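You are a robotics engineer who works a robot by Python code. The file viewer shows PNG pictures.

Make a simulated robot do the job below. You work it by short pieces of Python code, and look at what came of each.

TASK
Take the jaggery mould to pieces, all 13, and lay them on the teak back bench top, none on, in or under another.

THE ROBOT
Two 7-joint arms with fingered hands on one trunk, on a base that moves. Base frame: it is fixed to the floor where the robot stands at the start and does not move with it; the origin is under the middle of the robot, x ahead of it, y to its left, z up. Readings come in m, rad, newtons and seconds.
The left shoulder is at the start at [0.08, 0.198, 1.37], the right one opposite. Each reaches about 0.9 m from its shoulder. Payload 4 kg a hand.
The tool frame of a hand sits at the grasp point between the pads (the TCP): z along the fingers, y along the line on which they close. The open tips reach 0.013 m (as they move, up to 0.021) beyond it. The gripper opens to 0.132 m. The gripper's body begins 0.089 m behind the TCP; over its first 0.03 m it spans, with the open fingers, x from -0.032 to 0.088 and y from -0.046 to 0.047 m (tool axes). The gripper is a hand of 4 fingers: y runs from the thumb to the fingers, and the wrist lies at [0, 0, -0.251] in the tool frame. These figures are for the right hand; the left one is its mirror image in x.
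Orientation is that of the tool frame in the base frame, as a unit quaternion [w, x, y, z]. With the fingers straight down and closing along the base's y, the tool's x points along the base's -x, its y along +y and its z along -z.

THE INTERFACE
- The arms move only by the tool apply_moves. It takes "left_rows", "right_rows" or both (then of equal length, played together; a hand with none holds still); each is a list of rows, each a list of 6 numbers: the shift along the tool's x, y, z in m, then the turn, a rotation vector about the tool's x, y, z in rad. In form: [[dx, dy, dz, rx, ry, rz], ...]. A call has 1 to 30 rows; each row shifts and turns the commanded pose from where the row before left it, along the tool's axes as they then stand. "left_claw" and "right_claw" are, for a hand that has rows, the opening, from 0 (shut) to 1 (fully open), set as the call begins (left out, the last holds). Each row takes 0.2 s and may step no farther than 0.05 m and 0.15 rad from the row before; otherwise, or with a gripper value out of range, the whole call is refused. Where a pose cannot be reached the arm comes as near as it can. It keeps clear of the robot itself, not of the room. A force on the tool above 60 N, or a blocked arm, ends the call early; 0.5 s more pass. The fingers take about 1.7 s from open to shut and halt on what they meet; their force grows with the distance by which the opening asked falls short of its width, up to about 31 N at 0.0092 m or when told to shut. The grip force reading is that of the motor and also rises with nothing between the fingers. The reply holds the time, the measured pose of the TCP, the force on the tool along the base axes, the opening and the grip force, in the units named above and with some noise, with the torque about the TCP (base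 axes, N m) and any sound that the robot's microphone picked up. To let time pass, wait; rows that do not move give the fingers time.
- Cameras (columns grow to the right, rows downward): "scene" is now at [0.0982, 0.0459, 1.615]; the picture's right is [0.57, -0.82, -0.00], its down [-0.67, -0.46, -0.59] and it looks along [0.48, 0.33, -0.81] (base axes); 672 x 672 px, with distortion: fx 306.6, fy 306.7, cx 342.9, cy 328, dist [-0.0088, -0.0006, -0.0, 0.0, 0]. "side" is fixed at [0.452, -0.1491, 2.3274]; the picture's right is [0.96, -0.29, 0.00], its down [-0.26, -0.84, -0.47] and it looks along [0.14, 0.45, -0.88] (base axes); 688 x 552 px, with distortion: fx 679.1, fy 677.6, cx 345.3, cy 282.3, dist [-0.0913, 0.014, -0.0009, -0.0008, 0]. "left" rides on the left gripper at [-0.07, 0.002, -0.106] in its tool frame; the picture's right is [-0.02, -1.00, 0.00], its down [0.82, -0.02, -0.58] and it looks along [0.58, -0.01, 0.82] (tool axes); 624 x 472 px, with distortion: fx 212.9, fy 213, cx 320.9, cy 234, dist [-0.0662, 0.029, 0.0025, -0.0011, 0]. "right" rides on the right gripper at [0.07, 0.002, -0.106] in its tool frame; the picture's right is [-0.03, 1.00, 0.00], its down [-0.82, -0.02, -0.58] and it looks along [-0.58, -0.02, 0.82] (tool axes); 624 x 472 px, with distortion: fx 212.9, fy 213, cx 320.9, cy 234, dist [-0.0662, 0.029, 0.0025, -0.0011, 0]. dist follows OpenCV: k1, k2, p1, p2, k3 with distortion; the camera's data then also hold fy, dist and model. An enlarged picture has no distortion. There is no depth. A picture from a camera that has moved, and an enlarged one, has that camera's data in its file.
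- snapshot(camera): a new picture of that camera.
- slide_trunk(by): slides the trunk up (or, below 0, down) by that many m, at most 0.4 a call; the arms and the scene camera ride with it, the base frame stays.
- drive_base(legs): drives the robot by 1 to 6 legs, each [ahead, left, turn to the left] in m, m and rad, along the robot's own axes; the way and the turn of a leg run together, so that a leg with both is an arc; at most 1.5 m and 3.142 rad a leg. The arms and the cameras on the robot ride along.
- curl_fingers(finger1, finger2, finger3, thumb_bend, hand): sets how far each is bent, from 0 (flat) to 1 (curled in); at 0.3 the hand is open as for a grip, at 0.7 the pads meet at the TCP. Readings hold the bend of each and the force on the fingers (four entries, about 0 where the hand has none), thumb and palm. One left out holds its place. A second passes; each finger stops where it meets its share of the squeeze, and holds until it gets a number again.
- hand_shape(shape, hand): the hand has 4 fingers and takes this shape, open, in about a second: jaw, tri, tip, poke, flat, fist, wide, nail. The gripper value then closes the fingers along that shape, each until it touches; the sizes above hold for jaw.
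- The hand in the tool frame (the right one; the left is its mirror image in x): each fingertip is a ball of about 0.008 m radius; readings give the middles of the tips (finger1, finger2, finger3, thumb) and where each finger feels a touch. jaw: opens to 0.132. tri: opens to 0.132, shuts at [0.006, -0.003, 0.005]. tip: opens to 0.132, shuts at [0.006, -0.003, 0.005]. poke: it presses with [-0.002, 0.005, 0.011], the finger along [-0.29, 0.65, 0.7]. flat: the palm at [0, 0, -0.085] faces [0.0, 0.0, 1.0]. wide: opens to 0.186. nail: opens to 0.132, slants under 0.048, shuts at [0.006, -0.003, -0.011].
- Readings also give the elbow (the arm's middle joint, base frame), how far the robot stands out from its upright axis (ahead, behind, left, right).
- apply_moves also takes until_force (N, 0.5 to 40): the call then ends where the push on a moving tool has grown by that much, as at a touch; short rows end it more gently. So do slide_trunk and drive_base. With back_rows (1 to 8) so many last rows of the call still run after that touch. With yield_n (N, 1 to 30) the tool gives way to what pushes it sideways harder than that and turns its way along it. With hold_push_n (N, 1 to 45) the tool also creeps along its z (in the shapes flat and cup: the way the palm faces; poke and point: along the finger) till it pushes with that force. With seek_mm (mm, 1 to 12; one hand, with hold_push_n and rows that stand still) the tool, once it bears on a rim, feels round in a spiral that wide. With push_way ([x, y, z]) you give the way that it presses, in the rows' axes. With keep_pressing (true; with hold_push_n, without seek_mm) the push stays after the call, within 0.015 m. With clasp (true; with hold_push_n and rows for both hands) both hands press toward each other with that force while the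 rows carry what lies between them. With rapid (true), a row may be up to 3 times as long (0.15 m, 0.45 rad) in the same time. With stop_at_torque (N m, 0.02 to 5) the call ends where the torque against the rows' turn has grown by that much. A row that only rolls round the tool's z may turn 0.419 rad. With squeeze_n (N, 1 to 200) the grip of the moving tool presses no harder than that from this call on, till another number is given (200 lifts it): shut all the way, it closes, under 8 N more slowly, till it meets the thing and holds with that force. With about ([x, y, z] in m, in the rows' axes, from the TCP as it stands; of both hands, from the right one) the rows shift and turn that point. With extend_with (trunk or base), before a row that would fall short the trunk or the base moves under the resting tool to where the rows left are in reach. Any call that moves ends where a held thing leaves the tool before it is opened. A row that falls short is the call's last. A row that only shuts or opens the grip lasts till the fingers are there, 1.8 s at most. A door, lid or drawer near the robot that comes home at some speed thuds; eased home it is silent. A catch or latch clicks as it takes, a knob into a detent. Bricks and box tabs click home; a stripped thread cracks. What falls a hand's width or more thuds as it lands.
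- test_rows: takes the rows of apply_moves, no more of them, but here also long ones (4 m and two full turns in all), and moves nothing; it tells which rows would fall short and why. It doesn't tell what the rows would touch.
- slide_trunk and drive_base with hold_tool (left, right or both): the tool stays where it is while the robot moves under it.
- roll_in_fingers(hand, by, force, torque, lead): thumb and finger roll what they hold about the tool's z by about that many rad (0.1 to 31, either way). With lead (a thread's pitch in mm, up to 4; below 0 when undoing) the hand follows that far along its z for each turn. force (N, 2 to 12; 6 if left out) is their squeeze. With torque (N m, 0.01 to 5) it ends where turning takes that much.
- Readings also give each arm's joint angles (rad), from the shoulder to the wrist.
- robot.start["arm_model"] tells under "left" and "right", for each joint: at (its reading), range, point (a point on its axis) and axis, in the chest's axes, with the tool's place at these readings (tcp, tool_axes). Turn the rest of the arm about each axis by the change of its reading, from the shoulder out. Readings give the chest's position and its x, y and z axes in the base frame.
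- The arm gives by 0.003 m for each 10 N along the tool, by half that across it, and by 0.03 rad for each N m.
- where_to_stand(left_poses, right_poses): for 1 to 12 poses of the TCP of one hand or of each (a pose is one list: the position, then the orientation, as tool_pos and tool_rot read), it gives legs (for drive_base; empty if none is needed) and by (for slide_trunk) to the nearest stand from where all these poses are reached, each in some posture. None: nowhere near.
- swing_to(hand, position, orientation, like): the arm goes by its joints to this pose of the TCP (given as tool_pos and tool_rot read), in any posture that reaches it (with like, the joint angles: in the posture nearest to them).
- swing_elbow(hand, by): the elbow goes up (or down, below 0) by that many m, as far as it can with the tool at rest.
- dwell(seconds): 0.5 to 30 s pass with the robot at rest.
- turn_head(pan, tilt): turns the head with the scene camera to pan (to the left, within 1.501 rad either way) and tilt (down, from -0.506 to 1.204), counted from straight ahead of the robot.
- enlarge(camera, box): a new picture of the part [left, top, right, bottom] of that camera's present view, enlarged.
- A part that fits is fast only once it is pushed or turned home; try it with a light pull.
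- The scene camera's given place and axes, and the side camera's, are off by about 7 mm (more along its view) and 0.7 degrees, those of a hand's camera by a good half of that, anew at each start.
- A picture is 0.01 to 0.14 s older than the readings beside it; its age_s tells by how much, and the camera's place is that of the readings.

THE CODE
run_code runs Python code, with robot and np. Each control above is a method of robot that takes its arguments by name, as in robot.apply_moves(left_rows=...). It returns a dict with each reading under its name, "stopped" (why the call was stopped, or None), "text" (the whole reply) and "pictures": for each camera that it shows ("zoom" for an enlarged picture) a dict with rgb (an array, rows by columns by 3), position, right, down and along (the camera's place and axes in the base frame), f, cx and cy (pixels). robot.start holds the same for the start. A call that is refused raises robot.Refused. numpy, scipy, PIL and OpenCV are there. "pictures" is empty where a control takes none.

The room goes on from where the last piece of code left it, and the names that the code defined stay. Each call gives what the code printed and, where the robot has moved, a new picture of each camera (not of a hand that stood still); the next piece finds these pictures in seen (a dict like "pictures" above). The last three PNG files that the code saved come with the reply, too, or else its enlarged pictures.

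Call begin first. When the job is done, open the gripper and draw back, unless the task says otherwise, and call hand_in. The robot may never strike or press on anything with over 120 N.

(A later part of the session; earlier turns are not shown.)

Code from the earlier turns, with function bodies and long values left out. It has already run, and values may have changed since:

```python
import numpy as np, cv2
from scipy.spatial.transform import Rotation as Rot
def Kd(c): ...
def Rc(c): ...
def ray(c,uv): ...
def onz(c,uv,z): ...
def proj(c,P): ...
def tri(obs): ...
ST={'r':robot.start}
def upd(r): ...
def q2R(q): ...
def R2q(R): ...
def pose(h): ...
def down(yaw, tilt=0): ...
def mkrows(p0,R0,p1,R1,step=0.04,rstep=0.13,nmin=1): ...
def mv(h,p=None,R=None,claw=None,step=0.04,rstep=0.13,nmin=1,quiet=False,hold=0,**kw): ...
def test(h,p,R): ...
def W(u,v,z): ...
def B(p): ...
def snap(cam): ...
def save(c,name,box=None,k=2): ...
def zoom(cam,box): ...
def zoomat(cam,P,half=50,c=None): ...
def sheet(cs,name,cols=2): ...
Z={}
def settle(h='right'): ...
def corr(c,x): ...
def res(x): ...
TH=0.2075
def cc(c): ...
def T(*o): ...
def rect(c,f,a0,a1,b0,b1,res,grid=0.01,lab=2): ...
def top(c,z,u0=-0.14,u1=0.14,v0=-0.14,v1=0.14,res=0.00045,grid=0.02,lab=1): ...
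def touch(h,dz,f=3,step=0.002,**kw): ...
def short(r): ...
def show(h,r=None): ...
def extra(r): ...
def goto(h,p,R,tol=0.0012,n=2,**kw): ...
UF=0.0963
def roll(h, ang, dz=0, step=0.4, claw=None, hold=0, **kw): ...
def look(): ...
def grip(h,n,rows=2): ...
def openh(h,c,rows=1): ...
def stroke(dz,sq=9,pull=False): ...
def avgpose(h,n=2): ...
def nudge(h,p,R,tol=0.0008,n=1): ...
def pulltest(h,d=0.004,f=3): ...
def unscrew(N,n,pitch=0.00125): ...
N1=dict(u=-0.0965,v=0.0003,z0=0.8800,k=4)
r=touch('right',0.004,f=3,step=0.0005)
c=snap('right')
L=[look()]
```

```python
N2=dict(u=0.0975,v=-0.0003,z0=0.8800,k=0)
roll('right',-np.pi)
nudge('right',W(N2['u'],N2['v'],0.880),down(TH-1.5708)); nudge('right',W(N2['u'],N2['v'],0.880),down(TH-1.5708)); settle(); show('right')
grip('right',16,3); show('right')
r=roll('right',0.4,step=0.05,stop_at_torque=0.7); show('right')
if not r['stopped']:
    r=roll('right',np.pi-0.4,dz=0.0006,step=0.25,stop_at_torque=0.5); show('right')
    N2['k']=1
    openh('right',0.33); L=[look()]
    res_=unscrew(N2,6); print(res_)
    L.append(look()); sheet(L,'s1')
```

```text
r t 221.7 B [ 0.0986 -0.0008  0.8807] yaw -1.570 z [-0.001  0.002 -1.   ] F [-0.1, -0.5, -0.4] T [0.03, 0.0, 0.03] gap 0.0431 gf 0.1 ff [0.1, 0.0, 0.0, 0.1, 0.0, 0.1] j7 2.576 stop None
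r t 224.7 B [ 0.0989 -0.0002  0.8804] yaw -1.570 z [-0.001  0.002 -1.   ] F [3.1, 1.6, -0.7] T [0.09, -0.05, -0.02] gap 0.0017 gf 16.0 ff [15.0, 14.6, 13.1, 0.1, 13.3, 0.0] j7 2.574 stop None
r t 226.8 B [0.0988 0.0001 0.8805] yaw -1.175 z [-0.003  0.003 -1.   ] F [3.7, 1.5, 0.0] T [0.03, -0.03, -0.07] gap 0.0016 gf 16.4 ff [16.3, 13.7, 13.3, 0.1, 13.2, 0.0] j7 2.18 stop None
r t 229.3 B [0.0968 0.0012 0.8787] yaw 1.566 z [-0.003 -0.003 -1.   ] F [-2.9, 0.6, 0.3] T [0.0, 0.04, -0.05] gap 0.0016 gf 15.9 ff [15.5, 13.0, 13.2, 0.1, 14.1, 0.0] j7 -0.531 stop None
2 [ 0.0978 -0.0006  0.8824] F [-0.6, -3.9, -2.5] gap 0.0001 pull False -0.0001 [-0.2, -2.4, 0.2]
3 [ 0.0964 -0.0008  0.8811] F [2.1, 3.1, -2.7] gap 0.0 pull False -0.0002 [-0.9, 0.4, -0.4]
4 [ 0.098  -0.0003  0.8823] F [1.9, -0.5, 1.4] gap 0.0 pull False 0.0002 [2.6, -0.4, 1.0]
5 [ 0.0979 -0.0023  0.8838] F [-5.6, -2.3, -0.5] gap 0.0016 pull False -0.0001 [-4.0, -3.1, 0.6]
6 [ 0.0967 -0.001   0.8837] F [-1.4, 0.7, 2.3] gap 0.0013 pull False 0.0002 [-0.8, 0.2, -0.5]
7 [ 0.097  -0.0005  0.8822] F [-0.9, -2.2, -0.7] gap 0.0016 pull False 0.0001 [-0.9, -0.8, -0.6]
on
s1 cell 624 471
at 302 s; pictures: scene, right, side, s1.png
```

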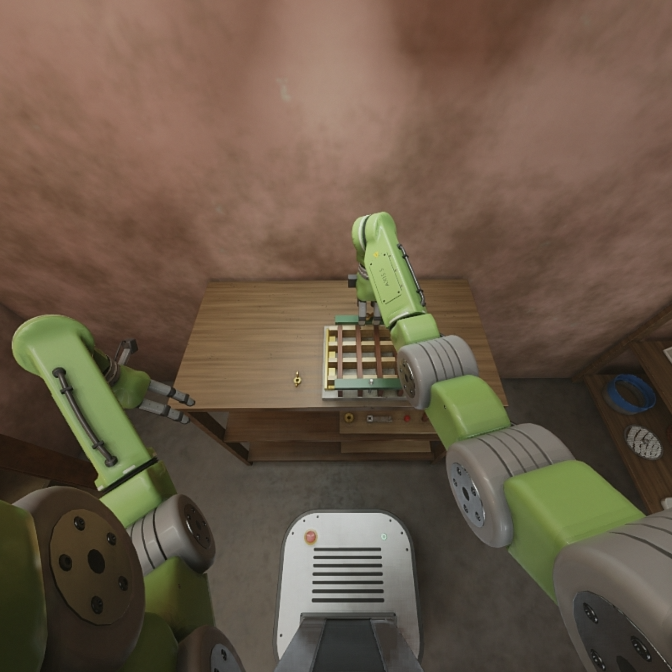

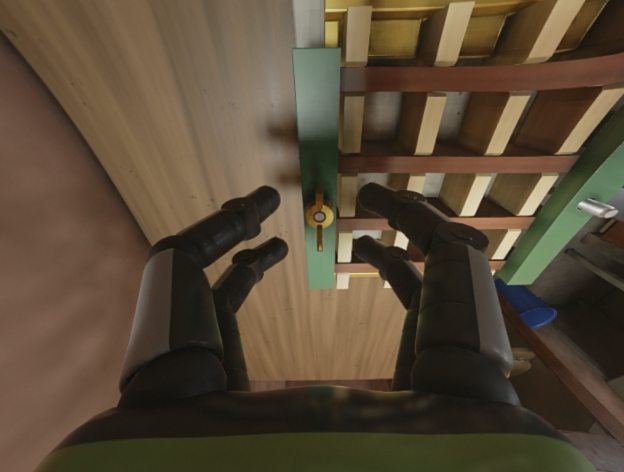

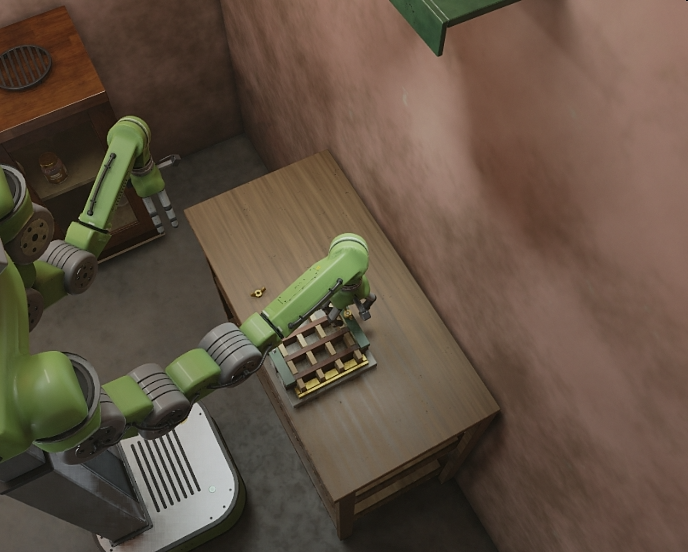

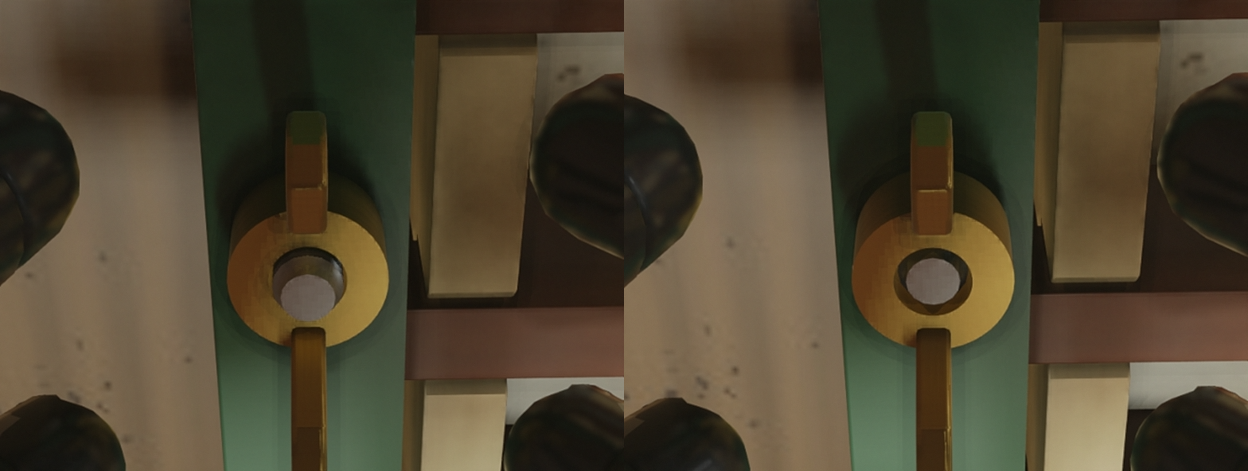

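```python
res_=unscrew(N2,5); print(res_)
L=[look()]
if res_=='free':
    r=mv('right',pose('right')[0]+[0,0,0.02],step=0.002,until_force=4)
    L.append(look())
sheet(L,'s1')
```

```text
8 [ 0.098  -0.001   0.8843] F [-0.5, 3.8, -2.1] gap 0.0012 pull False 0.0 [-1.6, 1.4, -0.3]
9 [ 0.0979 -0.0011  0.8867] F [1.0, -1.2, -0.5] gap 0.0011 pull True 0.0053 [-0.1, -0.6, 0.2]
free
r t 327.3 B [0.0978 0.0006 0.9105] yaw 1.571 z [-0.001  0.002 -1.   ] F [-0.2, 0.7, -1.7] T [0.02, 0.0, 0.01] gap 0.0011 gf 8.9 ff [7.9, 7.7, 7.4, 0.0, 8.1, 0.1] j7 -0.581 stop None
s1 cell 624 471
at 328 s; pictures: scene, right, side, s1.png
```

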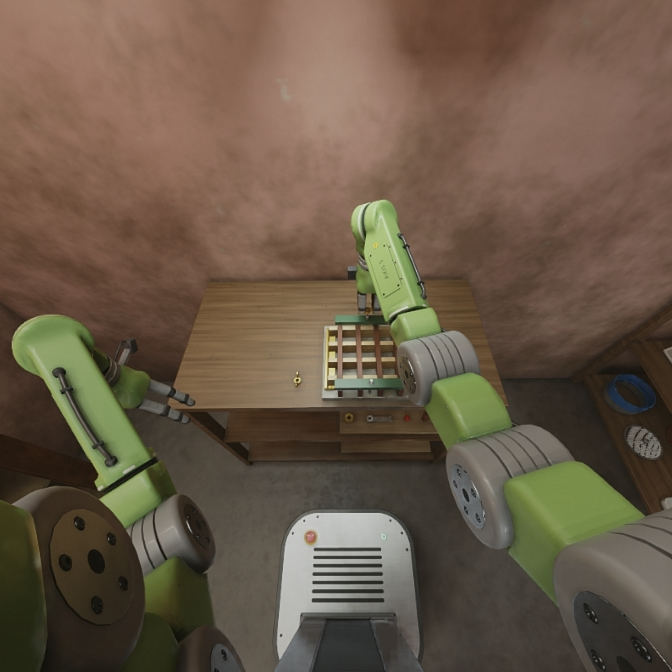

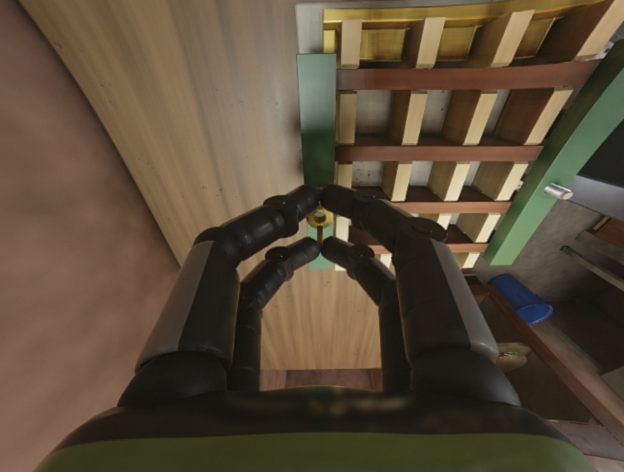

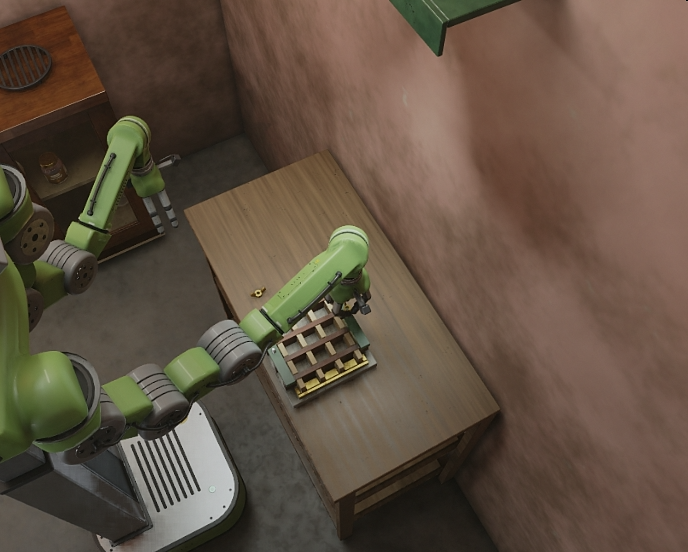

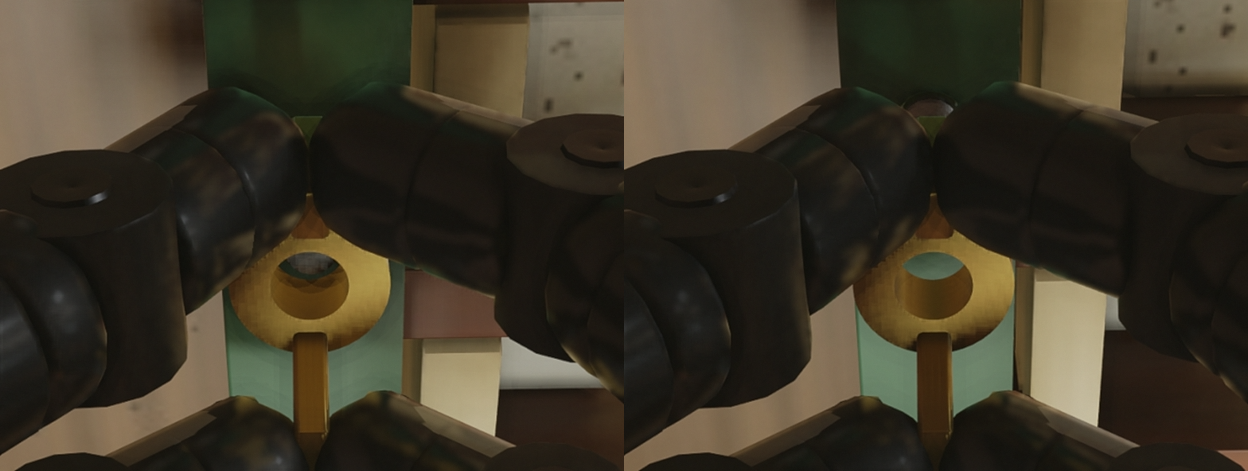

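```python
mv('right',pose('right')[0]+[0,0,0.025],step=0.01)
mv('right',W(0.03,0.19,0.93),down(TH),step=0.02)
print(test('right',W(0.03,0.19,0.80),down(TH)).split('\n')[0])
r=goto('right',W(0.03,0.19,0.815),down(TH),step=0.02)
if not short(r):
    r=touch('right',0.02,f=2.5,step=0.001)
    if r['stopped'] and pose('right')[0][2]<0.807:
        openh('right',0.2)
        mv('right',W(0.03,0.19,0.95),down(TH),step=0.02)
```

```text
r t 328.7 B [0.0959 0.0009 0.936 ] yaw 1.571 z [ 0.     0.003 -1.   ] F [0.1, -0.5, 0.0] T [0.01, -0.02, 0.01] gap 0.0011 gf 8.9 ff [7.7, 7.8, 7.5, 0.1, 8.1, 0.0] j7 -0.656 stop None
r t 331.8 B [0.0333 0.1884 0.9282] yaw -0.007 z [-0.005 -0.008 -1.   ] F [-0.1, -0.4, -0.3] T [0.0, 0.0, 0.02] gap 0.0003 gf 9.2 ff [0.0, 0.0, 0.0, 0.1, 0.1, 0.0] j7 1.246 stop None
every row is in reach
r t 335.6 B [0.0301 0.1902 0.8153] yaw 0.005 z [-0.003 -0.006 -1.   ] F [-0.5, 0.7, 0.5] T [-0.04, 0.01, 0.0] gap 0.0003 gf 9.2 ff [0.0, 0.0, 0.0, 0.1, 0.1, 0.0] j7 1.529 stop None
r t 340.1 B [0.0322 0.1886 0.7931] yaw 0.005 z [-0.001 -0.006 -1.   ] F [0.4, 0.1, 1.4] T [-0.01, 0.02, -0.01] gap 0.0003 gf 8.6 ff [0.0, 0.0, 0.1, 0.1, 0.0, 0.1] j7 1.59 stop None
at 340 s; pictures: scene, right, side
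```

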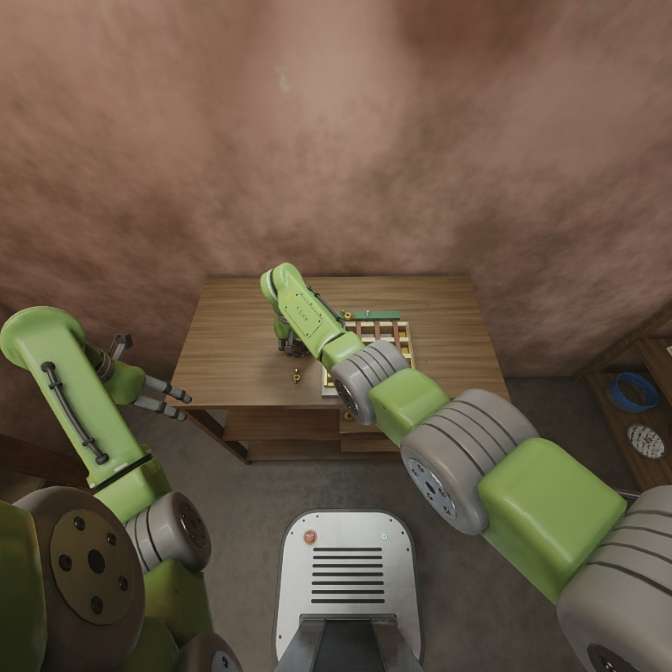

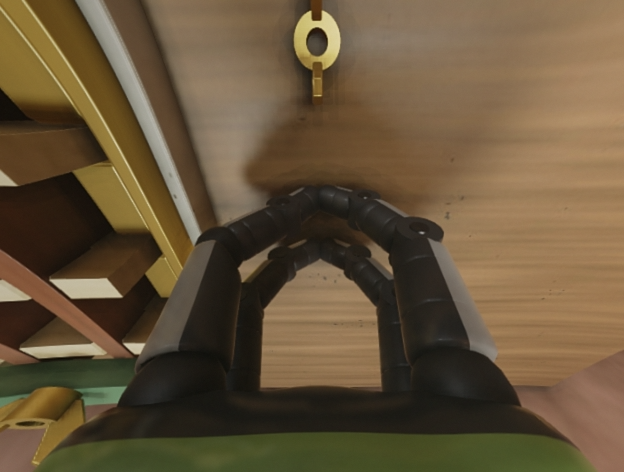

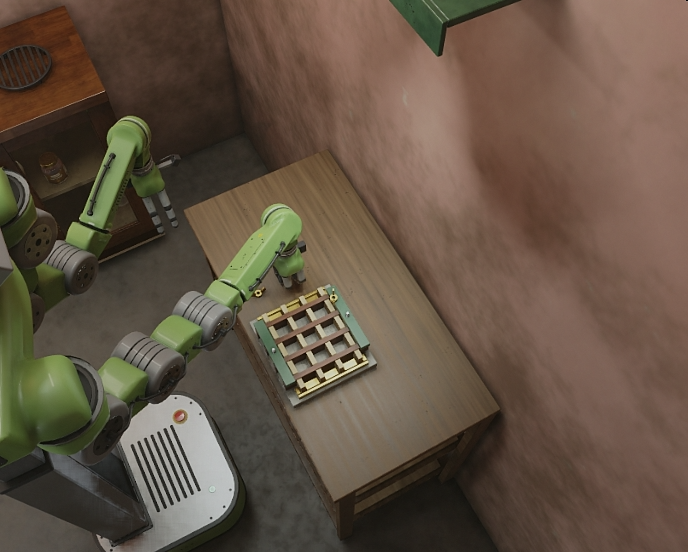

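```python
mv('right',W(0.03,0.19,0.95),down(TH),step=0.02,claw=0.6)
PN=W(0.09,0.055,0.865)
goto('right',W(0.06,0.055,0.95),down(TH)); settle()
Z['d1']=zoomat('right',PN,45)
goto('right',W(0.085,0.05,0.94),down(TH+1.5708)); settle()
Z['d2']=zoomat('right',PN,45)
Z['d3']=zoomat('side',PN,25); Z['d4']=zoomat('scene',PN,25)
sheet([Z['d1'],Z['d2'],Z['d3'],Z['d4']],'s1')
```

```text
r t 342.2 B [0.029  0.1916 0.9489] yaw -0.005 z [ 0.  0. -1.] F [-0.4, 0.2, -1.2] T [0.0, 0.01, -0.01] gap 0.0788 gf 0.1 ff [0.0, 0.0, 0.0, 0.1, 0.1, 0.0] j7 1.15 stop None
r t 345.6 B [0.0604 0.0538 0.9499] yaw -0.003 z [-0.004  0.004 -1.   ] F [-0.3, 0.5, 0.1] T [0.01, 0.03, 0.01] gap 0.0788 gf 0.0 ff [0.0, 0.1, 0.0, 0.1, 0.0, 0.1] j7 0.761 stop None
r t 350.8 B [0.0853 0.0498 0.9398] yaw 1.571 z [-0.003  0.003 -1.   ] F [-1.2, -0.2, -0.6] T [0.0, 0.0, 0.01] gap 0.0788 gf 0.1 ff [0.0, 0.1, 0.0, 0.0, 0.1, 0.1] j7 -0.581 stop None
s1 cell 688 672
at 351 s; pictures: scene, right, side, s1.png
```

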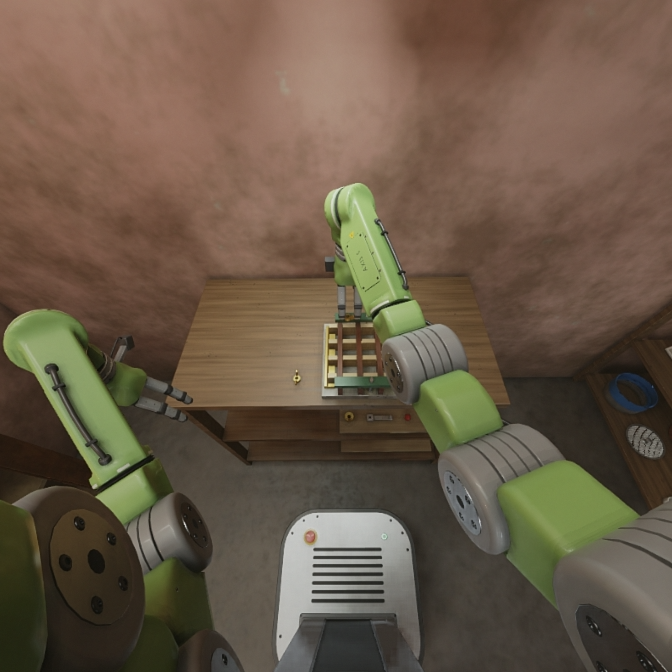

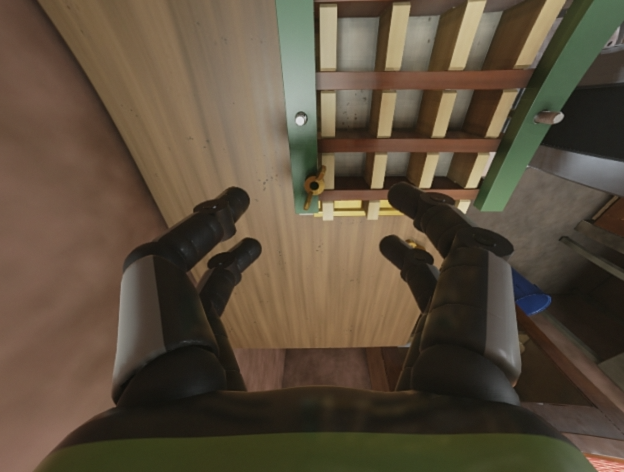

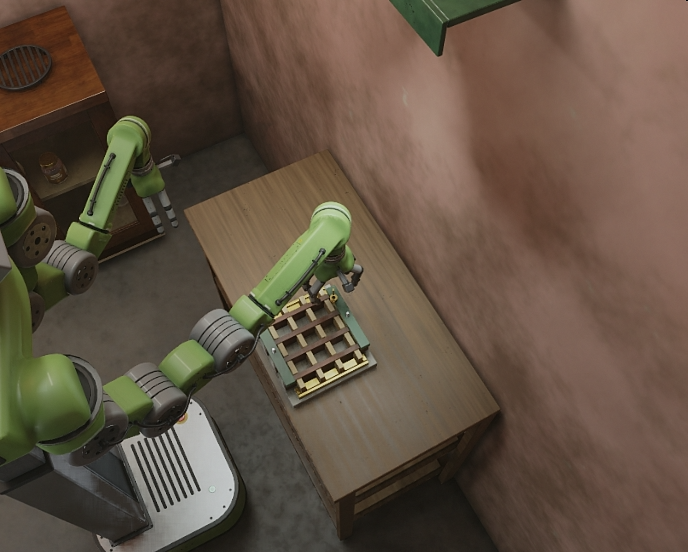

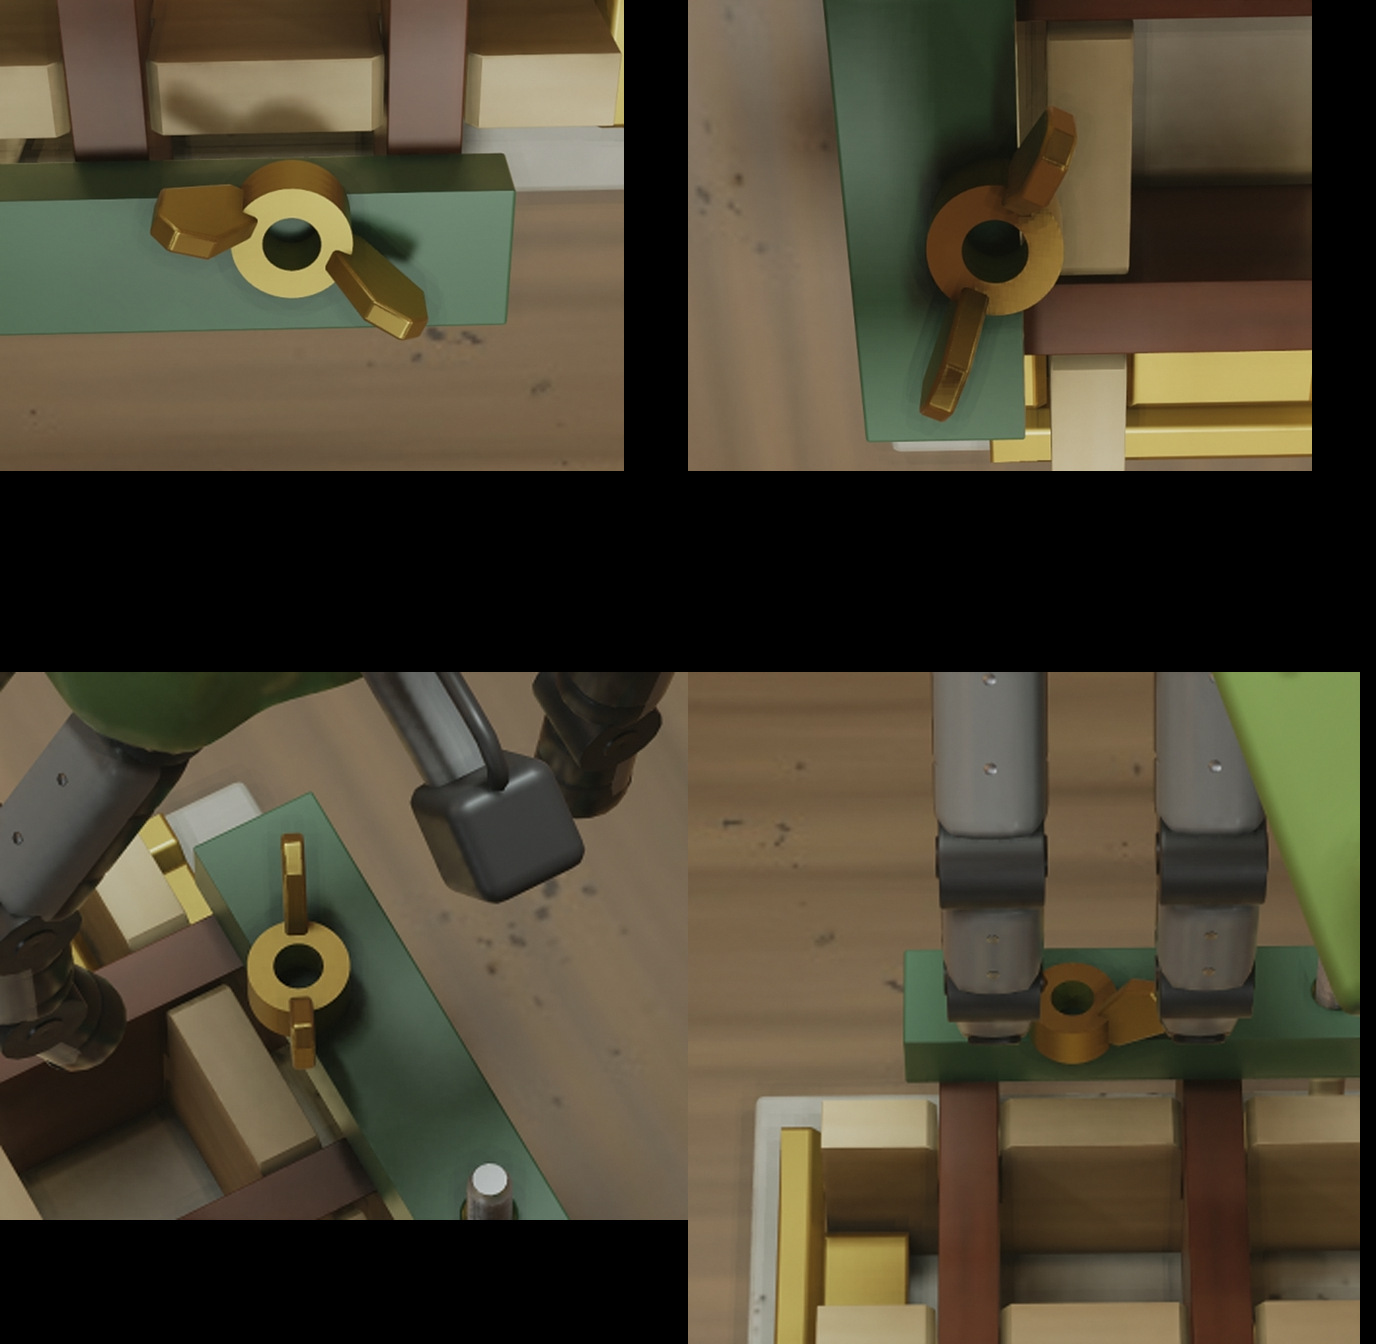

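```python
print(T((Z['d1'],(292,243)),(Z['d2'],(307,250))))
print(T((Z['d1'],(178,249)),(Z['d2'],(370,147))),T((Z['d1'],(402,326)),(Z['d2'],(252,398))))
L=[]
for sh in ['tri','tip','nail']:
    upd(robot.hand_shape(shape=sh,hand='right'))
    for cl in [0.3,0.13]:
        r=openh('right',cl); print(sh,cl,r['right_finger_gap'],r['right_fingertips'],r['right_bend'])
    L.append(snap('right'))
sheet(L,'s1')
```

```text
(array([0.0884, 0.0539, 0.869 ]), [0.0003, 0.0003])
(array([0.0812, 0.0376, 0.8818]), [0.0013, 0.0013]) (array([0.0958, 0.0693, 0.8805]), [0.0002, 0.0002])
tri 0.3 0.0395 [[0.018, 0.0273, 0.0045], [-0.0179, 0.0267, 0.0043], [-0.018, -0.0273, 0.0056], [0.018, -0.0285, 0.005]] [0.59, 0.59, 0.59, 0.57]
tri 0.13 0.0151 [[0.0182, 0.0156, 0.0048], [-0.0181, 0.015, 0.0045], [-0.0182, -0.0145, 0.0049], [0.0183, -0.0162, 0.0054]] [0.66, 0.66, 0.66, 0.65]
tip 0.3 0.0387 [[0.018, 0.0273, 0.0052], [-0.0176, 0.0282, 0.0052], [-0.0178, -0.028, 0.0057], [0.0179, -0.0279, 0.0063]] [0.58, 0.58, 0.58, 0.58]
tip 0.13 0.016 [[0.0185, 0.0149, 0.0052], [-0.0175, 0.0168, 0.0052], [-0.0177, -0.0161, 0.0049], [0.0183, -0.0145, 0.0052]] [0.66, 0.65, 0.65, 0.65]
nail 0.3 0.0393 [[0.0174, 0.0264, -0.0112], [-0.0176, 0.0269, -0.0114], [-0.0186, -0.0267, -0.0109], [0.0184, -0.0276, -0.0114]] [0.63, 0.62, 0.62, 0.46]
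nail 0.13 0.0156 [[0.0185, 0.0153, -0.0103], [-0.0176, 0.0156, -0.0111], [-0.0181, -0.0157, -0.0107], [0.0182, -0.0164, -0.0111]] [0.71, 0.71, 0.71, 0.55]
s1 cell 624 472
at 366 s; pictures: scene, right, side, s1.png
```

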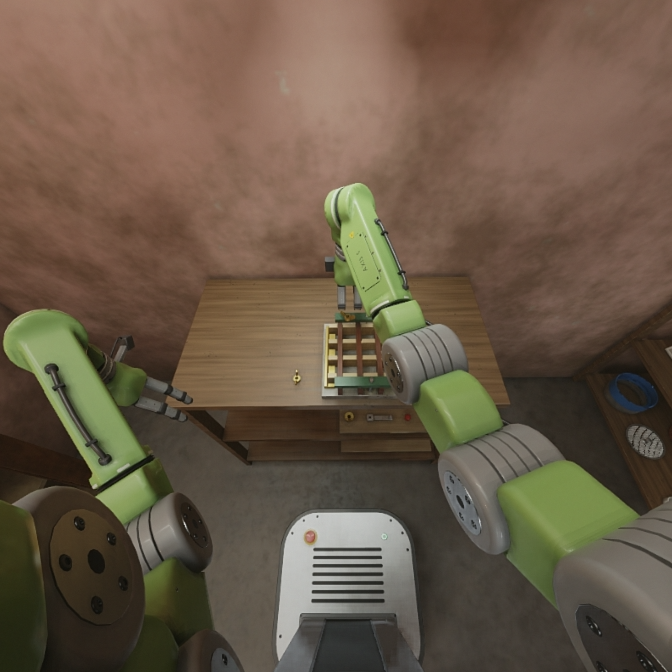

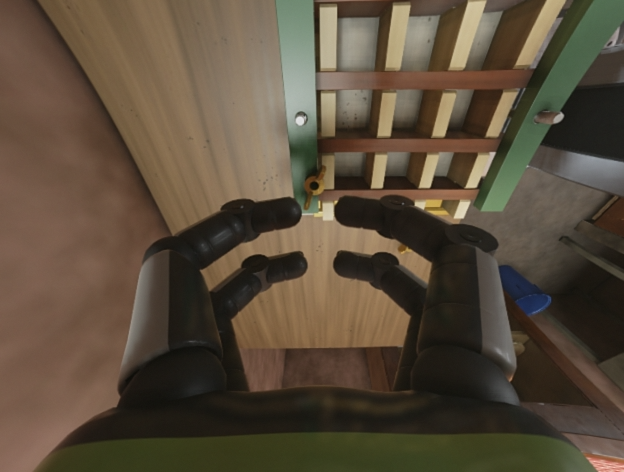

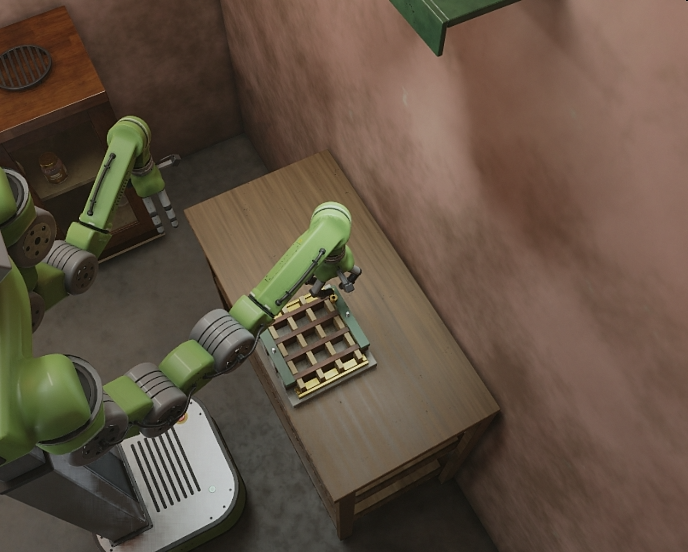

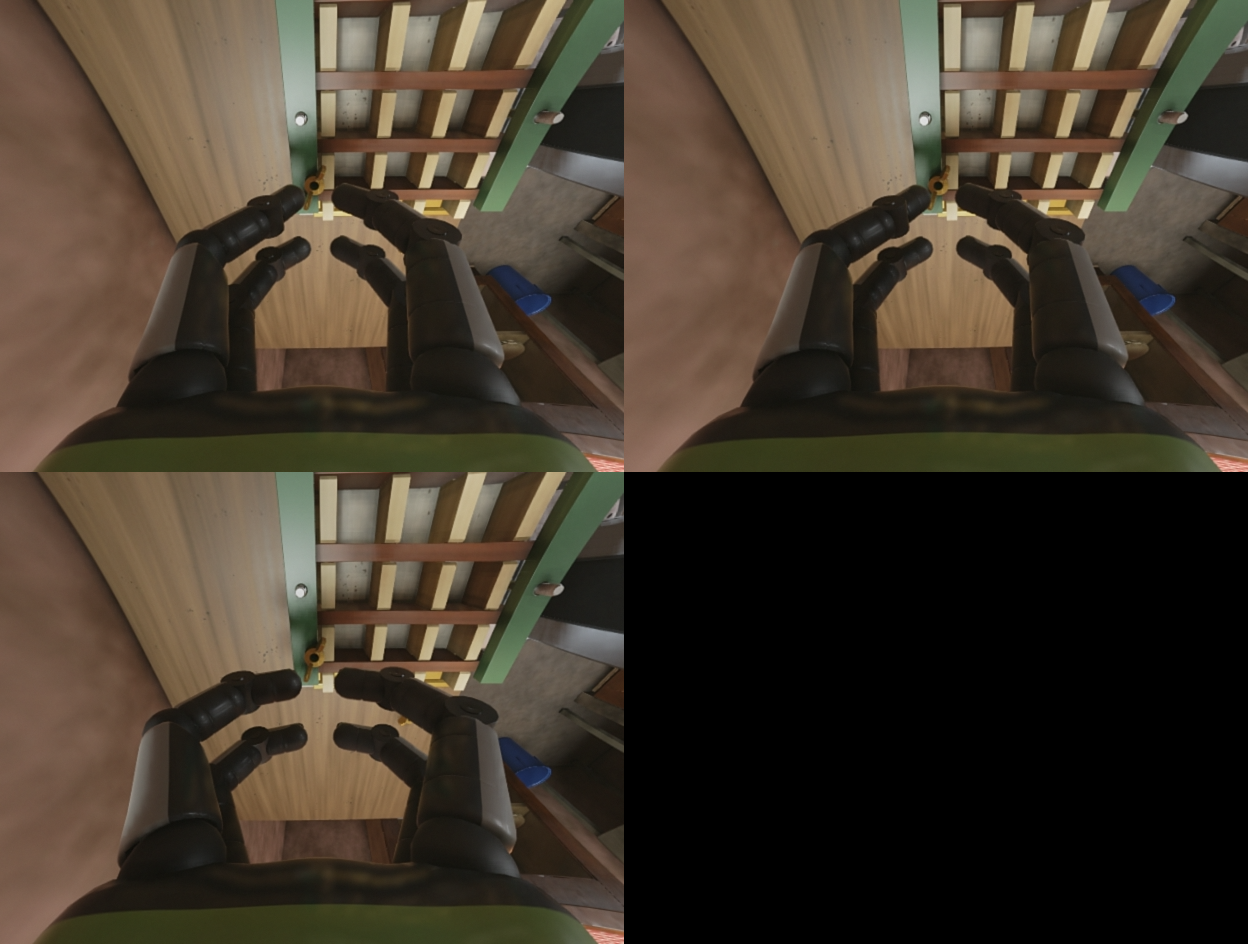

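```python
upd(robot.hand_shape(shape='jaw',hand='right'))
openh('right',0.3)
goto('right',W(0.089,0.0539,0.91),down(TH+1.139))
goto('right',W(0.089,0.0539,0.877),down(TH+1.139),step=0.008)
L=[look()]
def totool(z,uv,zt):
    p,R=z['tool']; o,v=ray(cc(z),uv); o=R.inv().apply(o-p); v=R.inv().apply(v); return o+v*(zt-o[2])/v[2]
sheet(L,'s1',1); print(B(L[0]['tool'][0]))
```

```text
r t 370.9 B [0.0883 0.0536 0.9099] yaw 1.142 z [ 0.001 -0.002 -1.   ] F [-0.7, 1.0, -0.3] T [-0.01, -0.01, 0.01] gap 0.04 gf 0.2 ff [0.0, 0.0, 0.0, 0.0, 0.0, 0.1] j7 -0.099 stop None
r t 372.9 B [0.0886 0.054  0.8763] yaw 1.142 z [ 0.001 -0.002 -1.   ] F [-1.5, -0.1, 0.4] T [0.03, -0.01, -0.01] gap 0.04 gf 0.1 ff [0.1, 0.0, 0.0, 0.0, 0.0, 0.0] j7 -0.019 stop None
s1 cell 624 471
[0.0885 0.054  0.8763]
at 373 s; pictures: scene, right, side, s1.png
```

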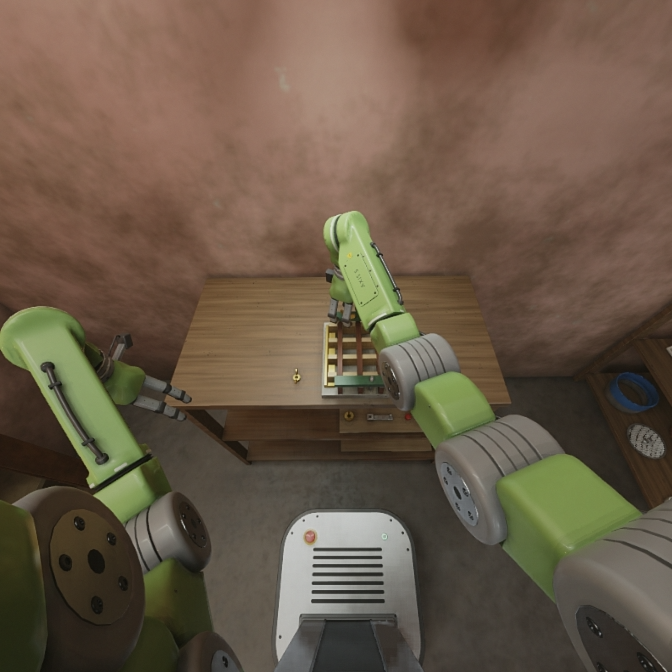

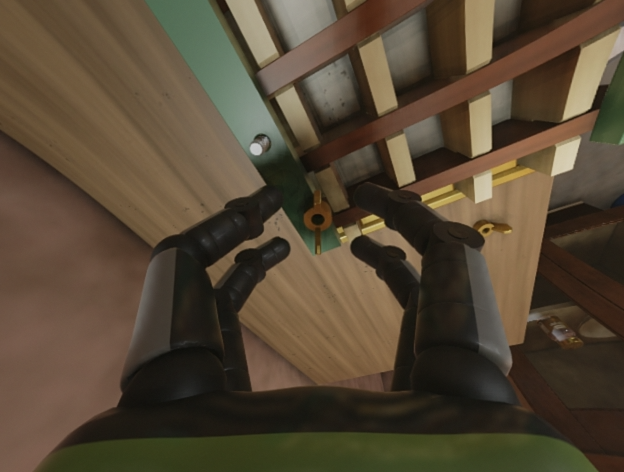

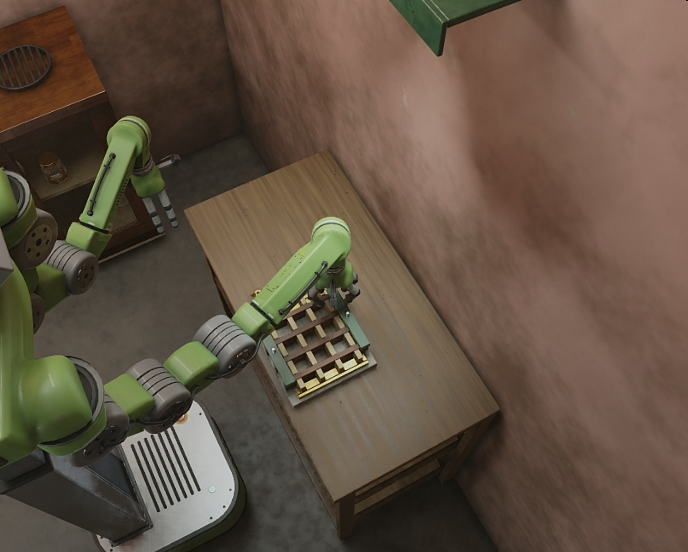

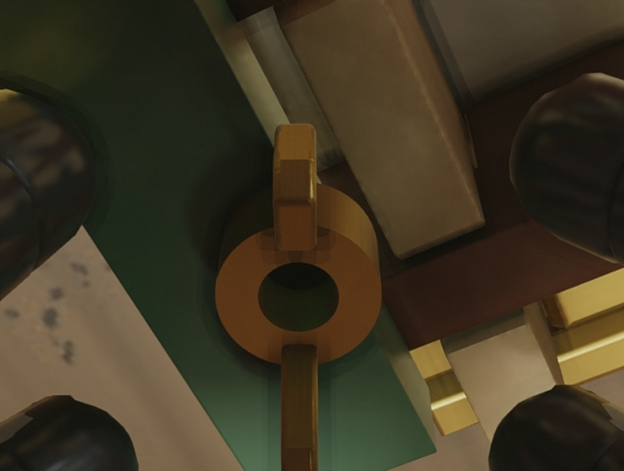

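```python
def held(h): 
    f=np.array(ST['r'][h+'_finger forces']); return f[:5].sum()>4
grip('right',10); show('right'); L=[look()]
mv('right',pose('right')[0]+[0,0,0.012],step=0.003); L.append(look())
ok=held('right')
Rn=down(TH+1.139)
for tgt in [(0.088,0.11,0.888),(0.06,0.175,0.888),(0.03,0.19,0.85),(0.03,0.19,0.812)]:
    if not ok: break
    r=mv('right',W(*tgt),Rn,step=0.008); ok=held('right') and not short(r) and not r['stopped']
L.append(look())
if ok:
    r=touch('right',0.018,f=2.5,step=0.001); L.append(look())
sheet(L,'s1')
```

```text
r t 375.5 B [0.0886 0.054  0.8761] yaw 1.142 z [ 0.001 -0.002 -1.   ] F [0.3, -0.4, 0.5] T [0.02, -0.03, 0.0] gap 0.0016 gf 9.7 ff [8.6, 8.7, 8.9, 0.0, 8.5, 0.0] j7 -0.019 stop None
r t 377.3 B [0.0891 0.0532 0.8886] yaw 1.142 z [ 0.002 -0.004 -1.   ] F [-1.0, -0.6, -0.4] T [0.03, -0.01, 0.02] gap 0.0013 gf 10.1 ff [8.7, 8.8, 8.8, 0.0, 8.6, 0.1] j7 -0.049 stop None
r t 380.0 B [0.0879 0.1107 0.89  ] yaw 1.132 z [ 0.002  0.005 -1.   ] F [0.1, 0.2, -0.1] T [0.01, 0.0, 0.02] gap 0.0013 gf 10.3 ff [8.7, 8.7, 8.9, 0.0, 8.6, 0.0] j7 0.115 stop None
r t 382.3 B [0.0629 0.1758 0.8876] yaw 1.142 z [-0.001 -0.007 -1.   ] F [-0.1, 0.0, 0.4] T [-0.03, -0.01, -0.01] gap 0.0025 gf 10.2 ff [9.3, 8.5, 8.6, 0.0, 9.3, 0.1] j7 0.253 stop None
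r t 384.1 B [0.0273 0.1904 0.848 ] yaw 1.132 z [-0.001  0.002 -1.   ] F [0.3, 0.4, -0.2] T [-0.03, -0.03, 0.03] gap 0.0025 gf 10.5 ff [9.4, 8.5, 8.5, 0.1, 9.3, 0.1] j7 0.326 stop None
r t 385.4 B [0.0312 0.1902 0.8118] yaw 1.139 z [ 0.001 -0.002 -1.   ] F [-0.6, -0.1, -0.1] T [0.03, 0.02, 0.01] gap 0.0025 gf 9.6 ff [9.3, 8.5, 8.5, 0.1, 9.3, 0.0] j7 0.41 stop None
r t 389.6 B [0.0303 0.1894 0.8003] yaw 1.139 z [ 0.001 -0.002 -1.   ] F [-0.2, 0.1, 0.7] T [-0.01, 0.0, 0.0] gap 0.0017 gf 9.7 ff [8.6, 8.9, 8.9, 0.0, 8.5, 0.1] j7 0.44 stop stopped in row 16 (right hand): the force on the tool changed by as much as was asked; the commanded pose now lies on the row's line, as far along as the tool got
s1 cell 624 471
at 390 s; pictures: scene, right, side, s1.png
```

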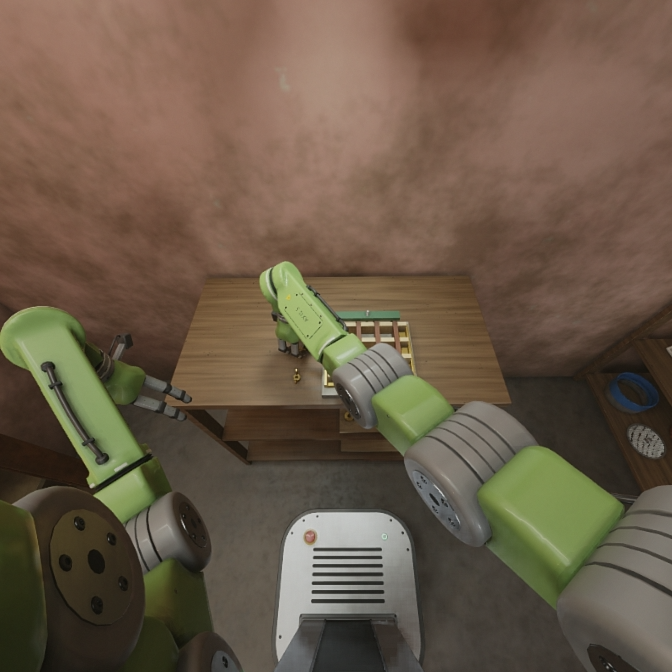

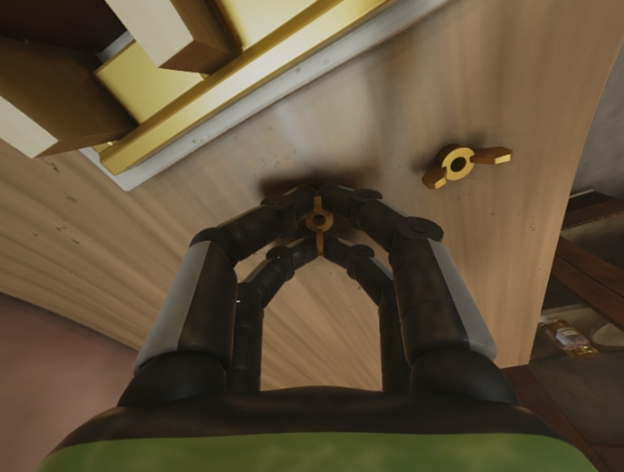

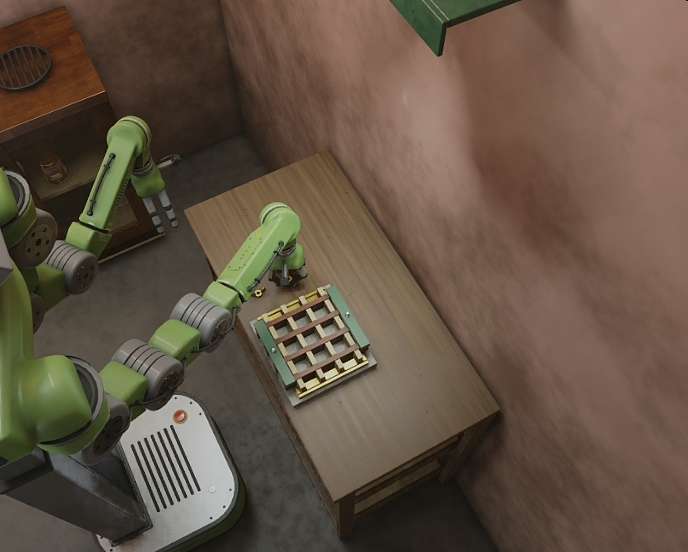

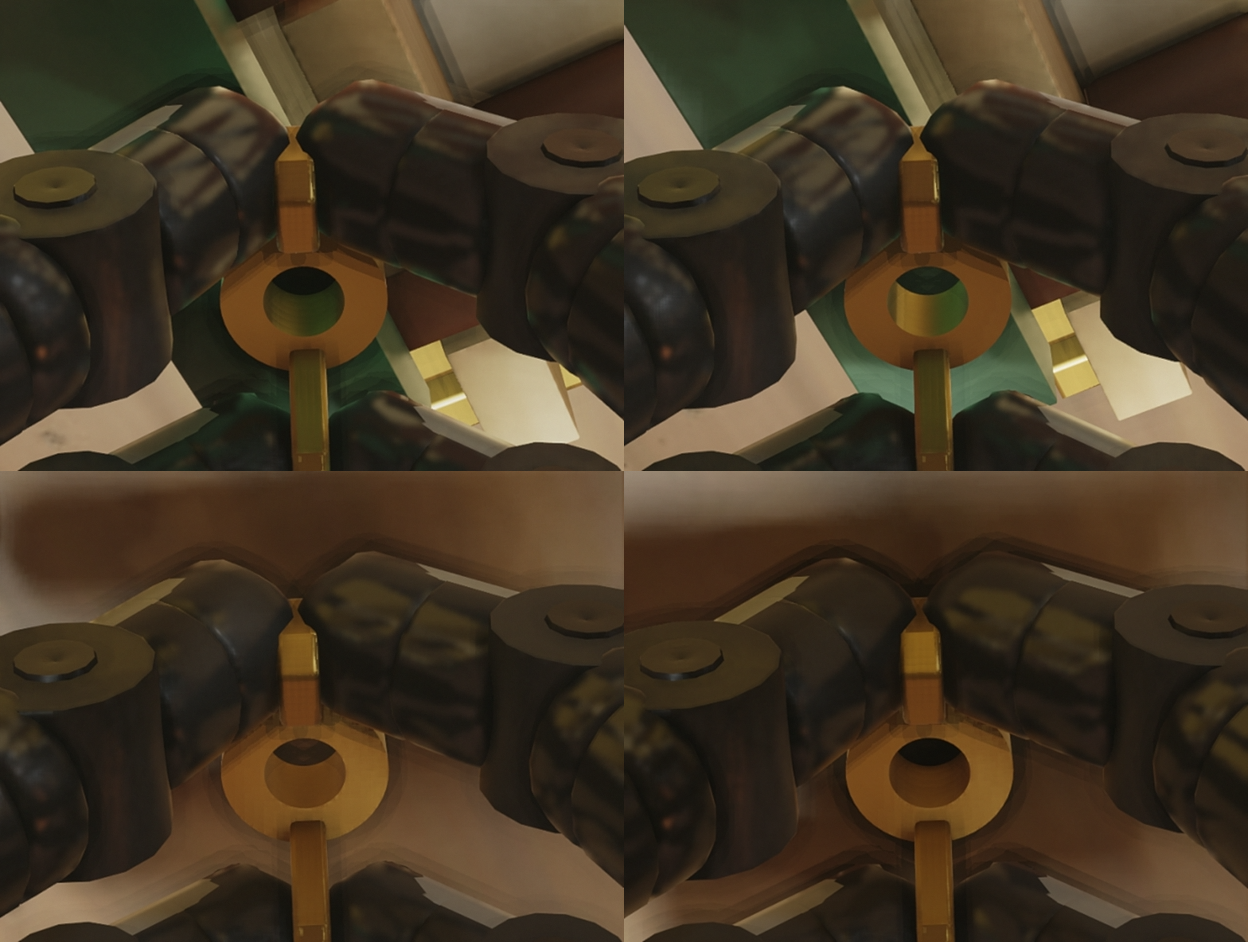

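```python
openh('right',0.2)
mv('right',W(0.03,0.19,0.93),Rn,step=0.02)
mv('right',W(0.0975,0,0.93),down(TH+1.5708),claw=0.33)
goto('right',W(0.0975,0,0.872),down(TH+1.5708),step=0.01)
L=[look()]
r=touch('right',0.018,f=2.5,step=0.001); L.append(look())
sheet(L,'s1')
```

```text
r t 393.3 B [0.0308 0.1902 0.9303] yaw 1.141 z [-0.001  0.002 -1.   ] F [0.4, 0.3, -0.6] T [0.01, -0.01, 0.02] gap 0.0271 gf 0.1 ff [0.0, 0.1, 0.1, 0.0, 0.1, 0.0] j7 0.126 stop None
r t 395.0 B [ 0.0981 -0.0009  0.9291] yaw 1.579 z [-0.002  0.009 -1.   ] F [1.1, 0.2, 0.6] T [0.02, -0.03, -0.01] gap 0.0427 gf 0.0 ff [0.0, 0.1, 0.0, 0.0, 0.0, 0.1] j7 -0.67 stop None
r t 398.1 B [0.0975 0.     0.8712] yaw 1.566 z [ 0.001 -0.004 -1.   ] F [-0.4, -0.6, -0.1] T [-0.01, 0.0, -0.02] gap 0.0427 gf 0.0 ff [0.0, 0.1, 0.1, 0.0, 0.1, 0.1] j7 -0.524 stop None
r t 403.1 B [ 0.0982 -0.0018  0.8574] yaw 1.566 z [ 0.001 -0.004 -1.   ] F [0.6, -1.0, -0.5] T [0.02, -0.01, -0.03] gap 0.043 gf 0.2 ff [0.1, 0.0, 0.0, 0.0, 0.0, 0.0] j7 -0.494 stop stopped in row 19 (right hand): the force on the tool changed by as much as was asked; the commanded pose now lies on the row's line, as far along as the tool got
s1 cell 624 471
at 404 s; pictures: scene, right, side, s1.png
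```

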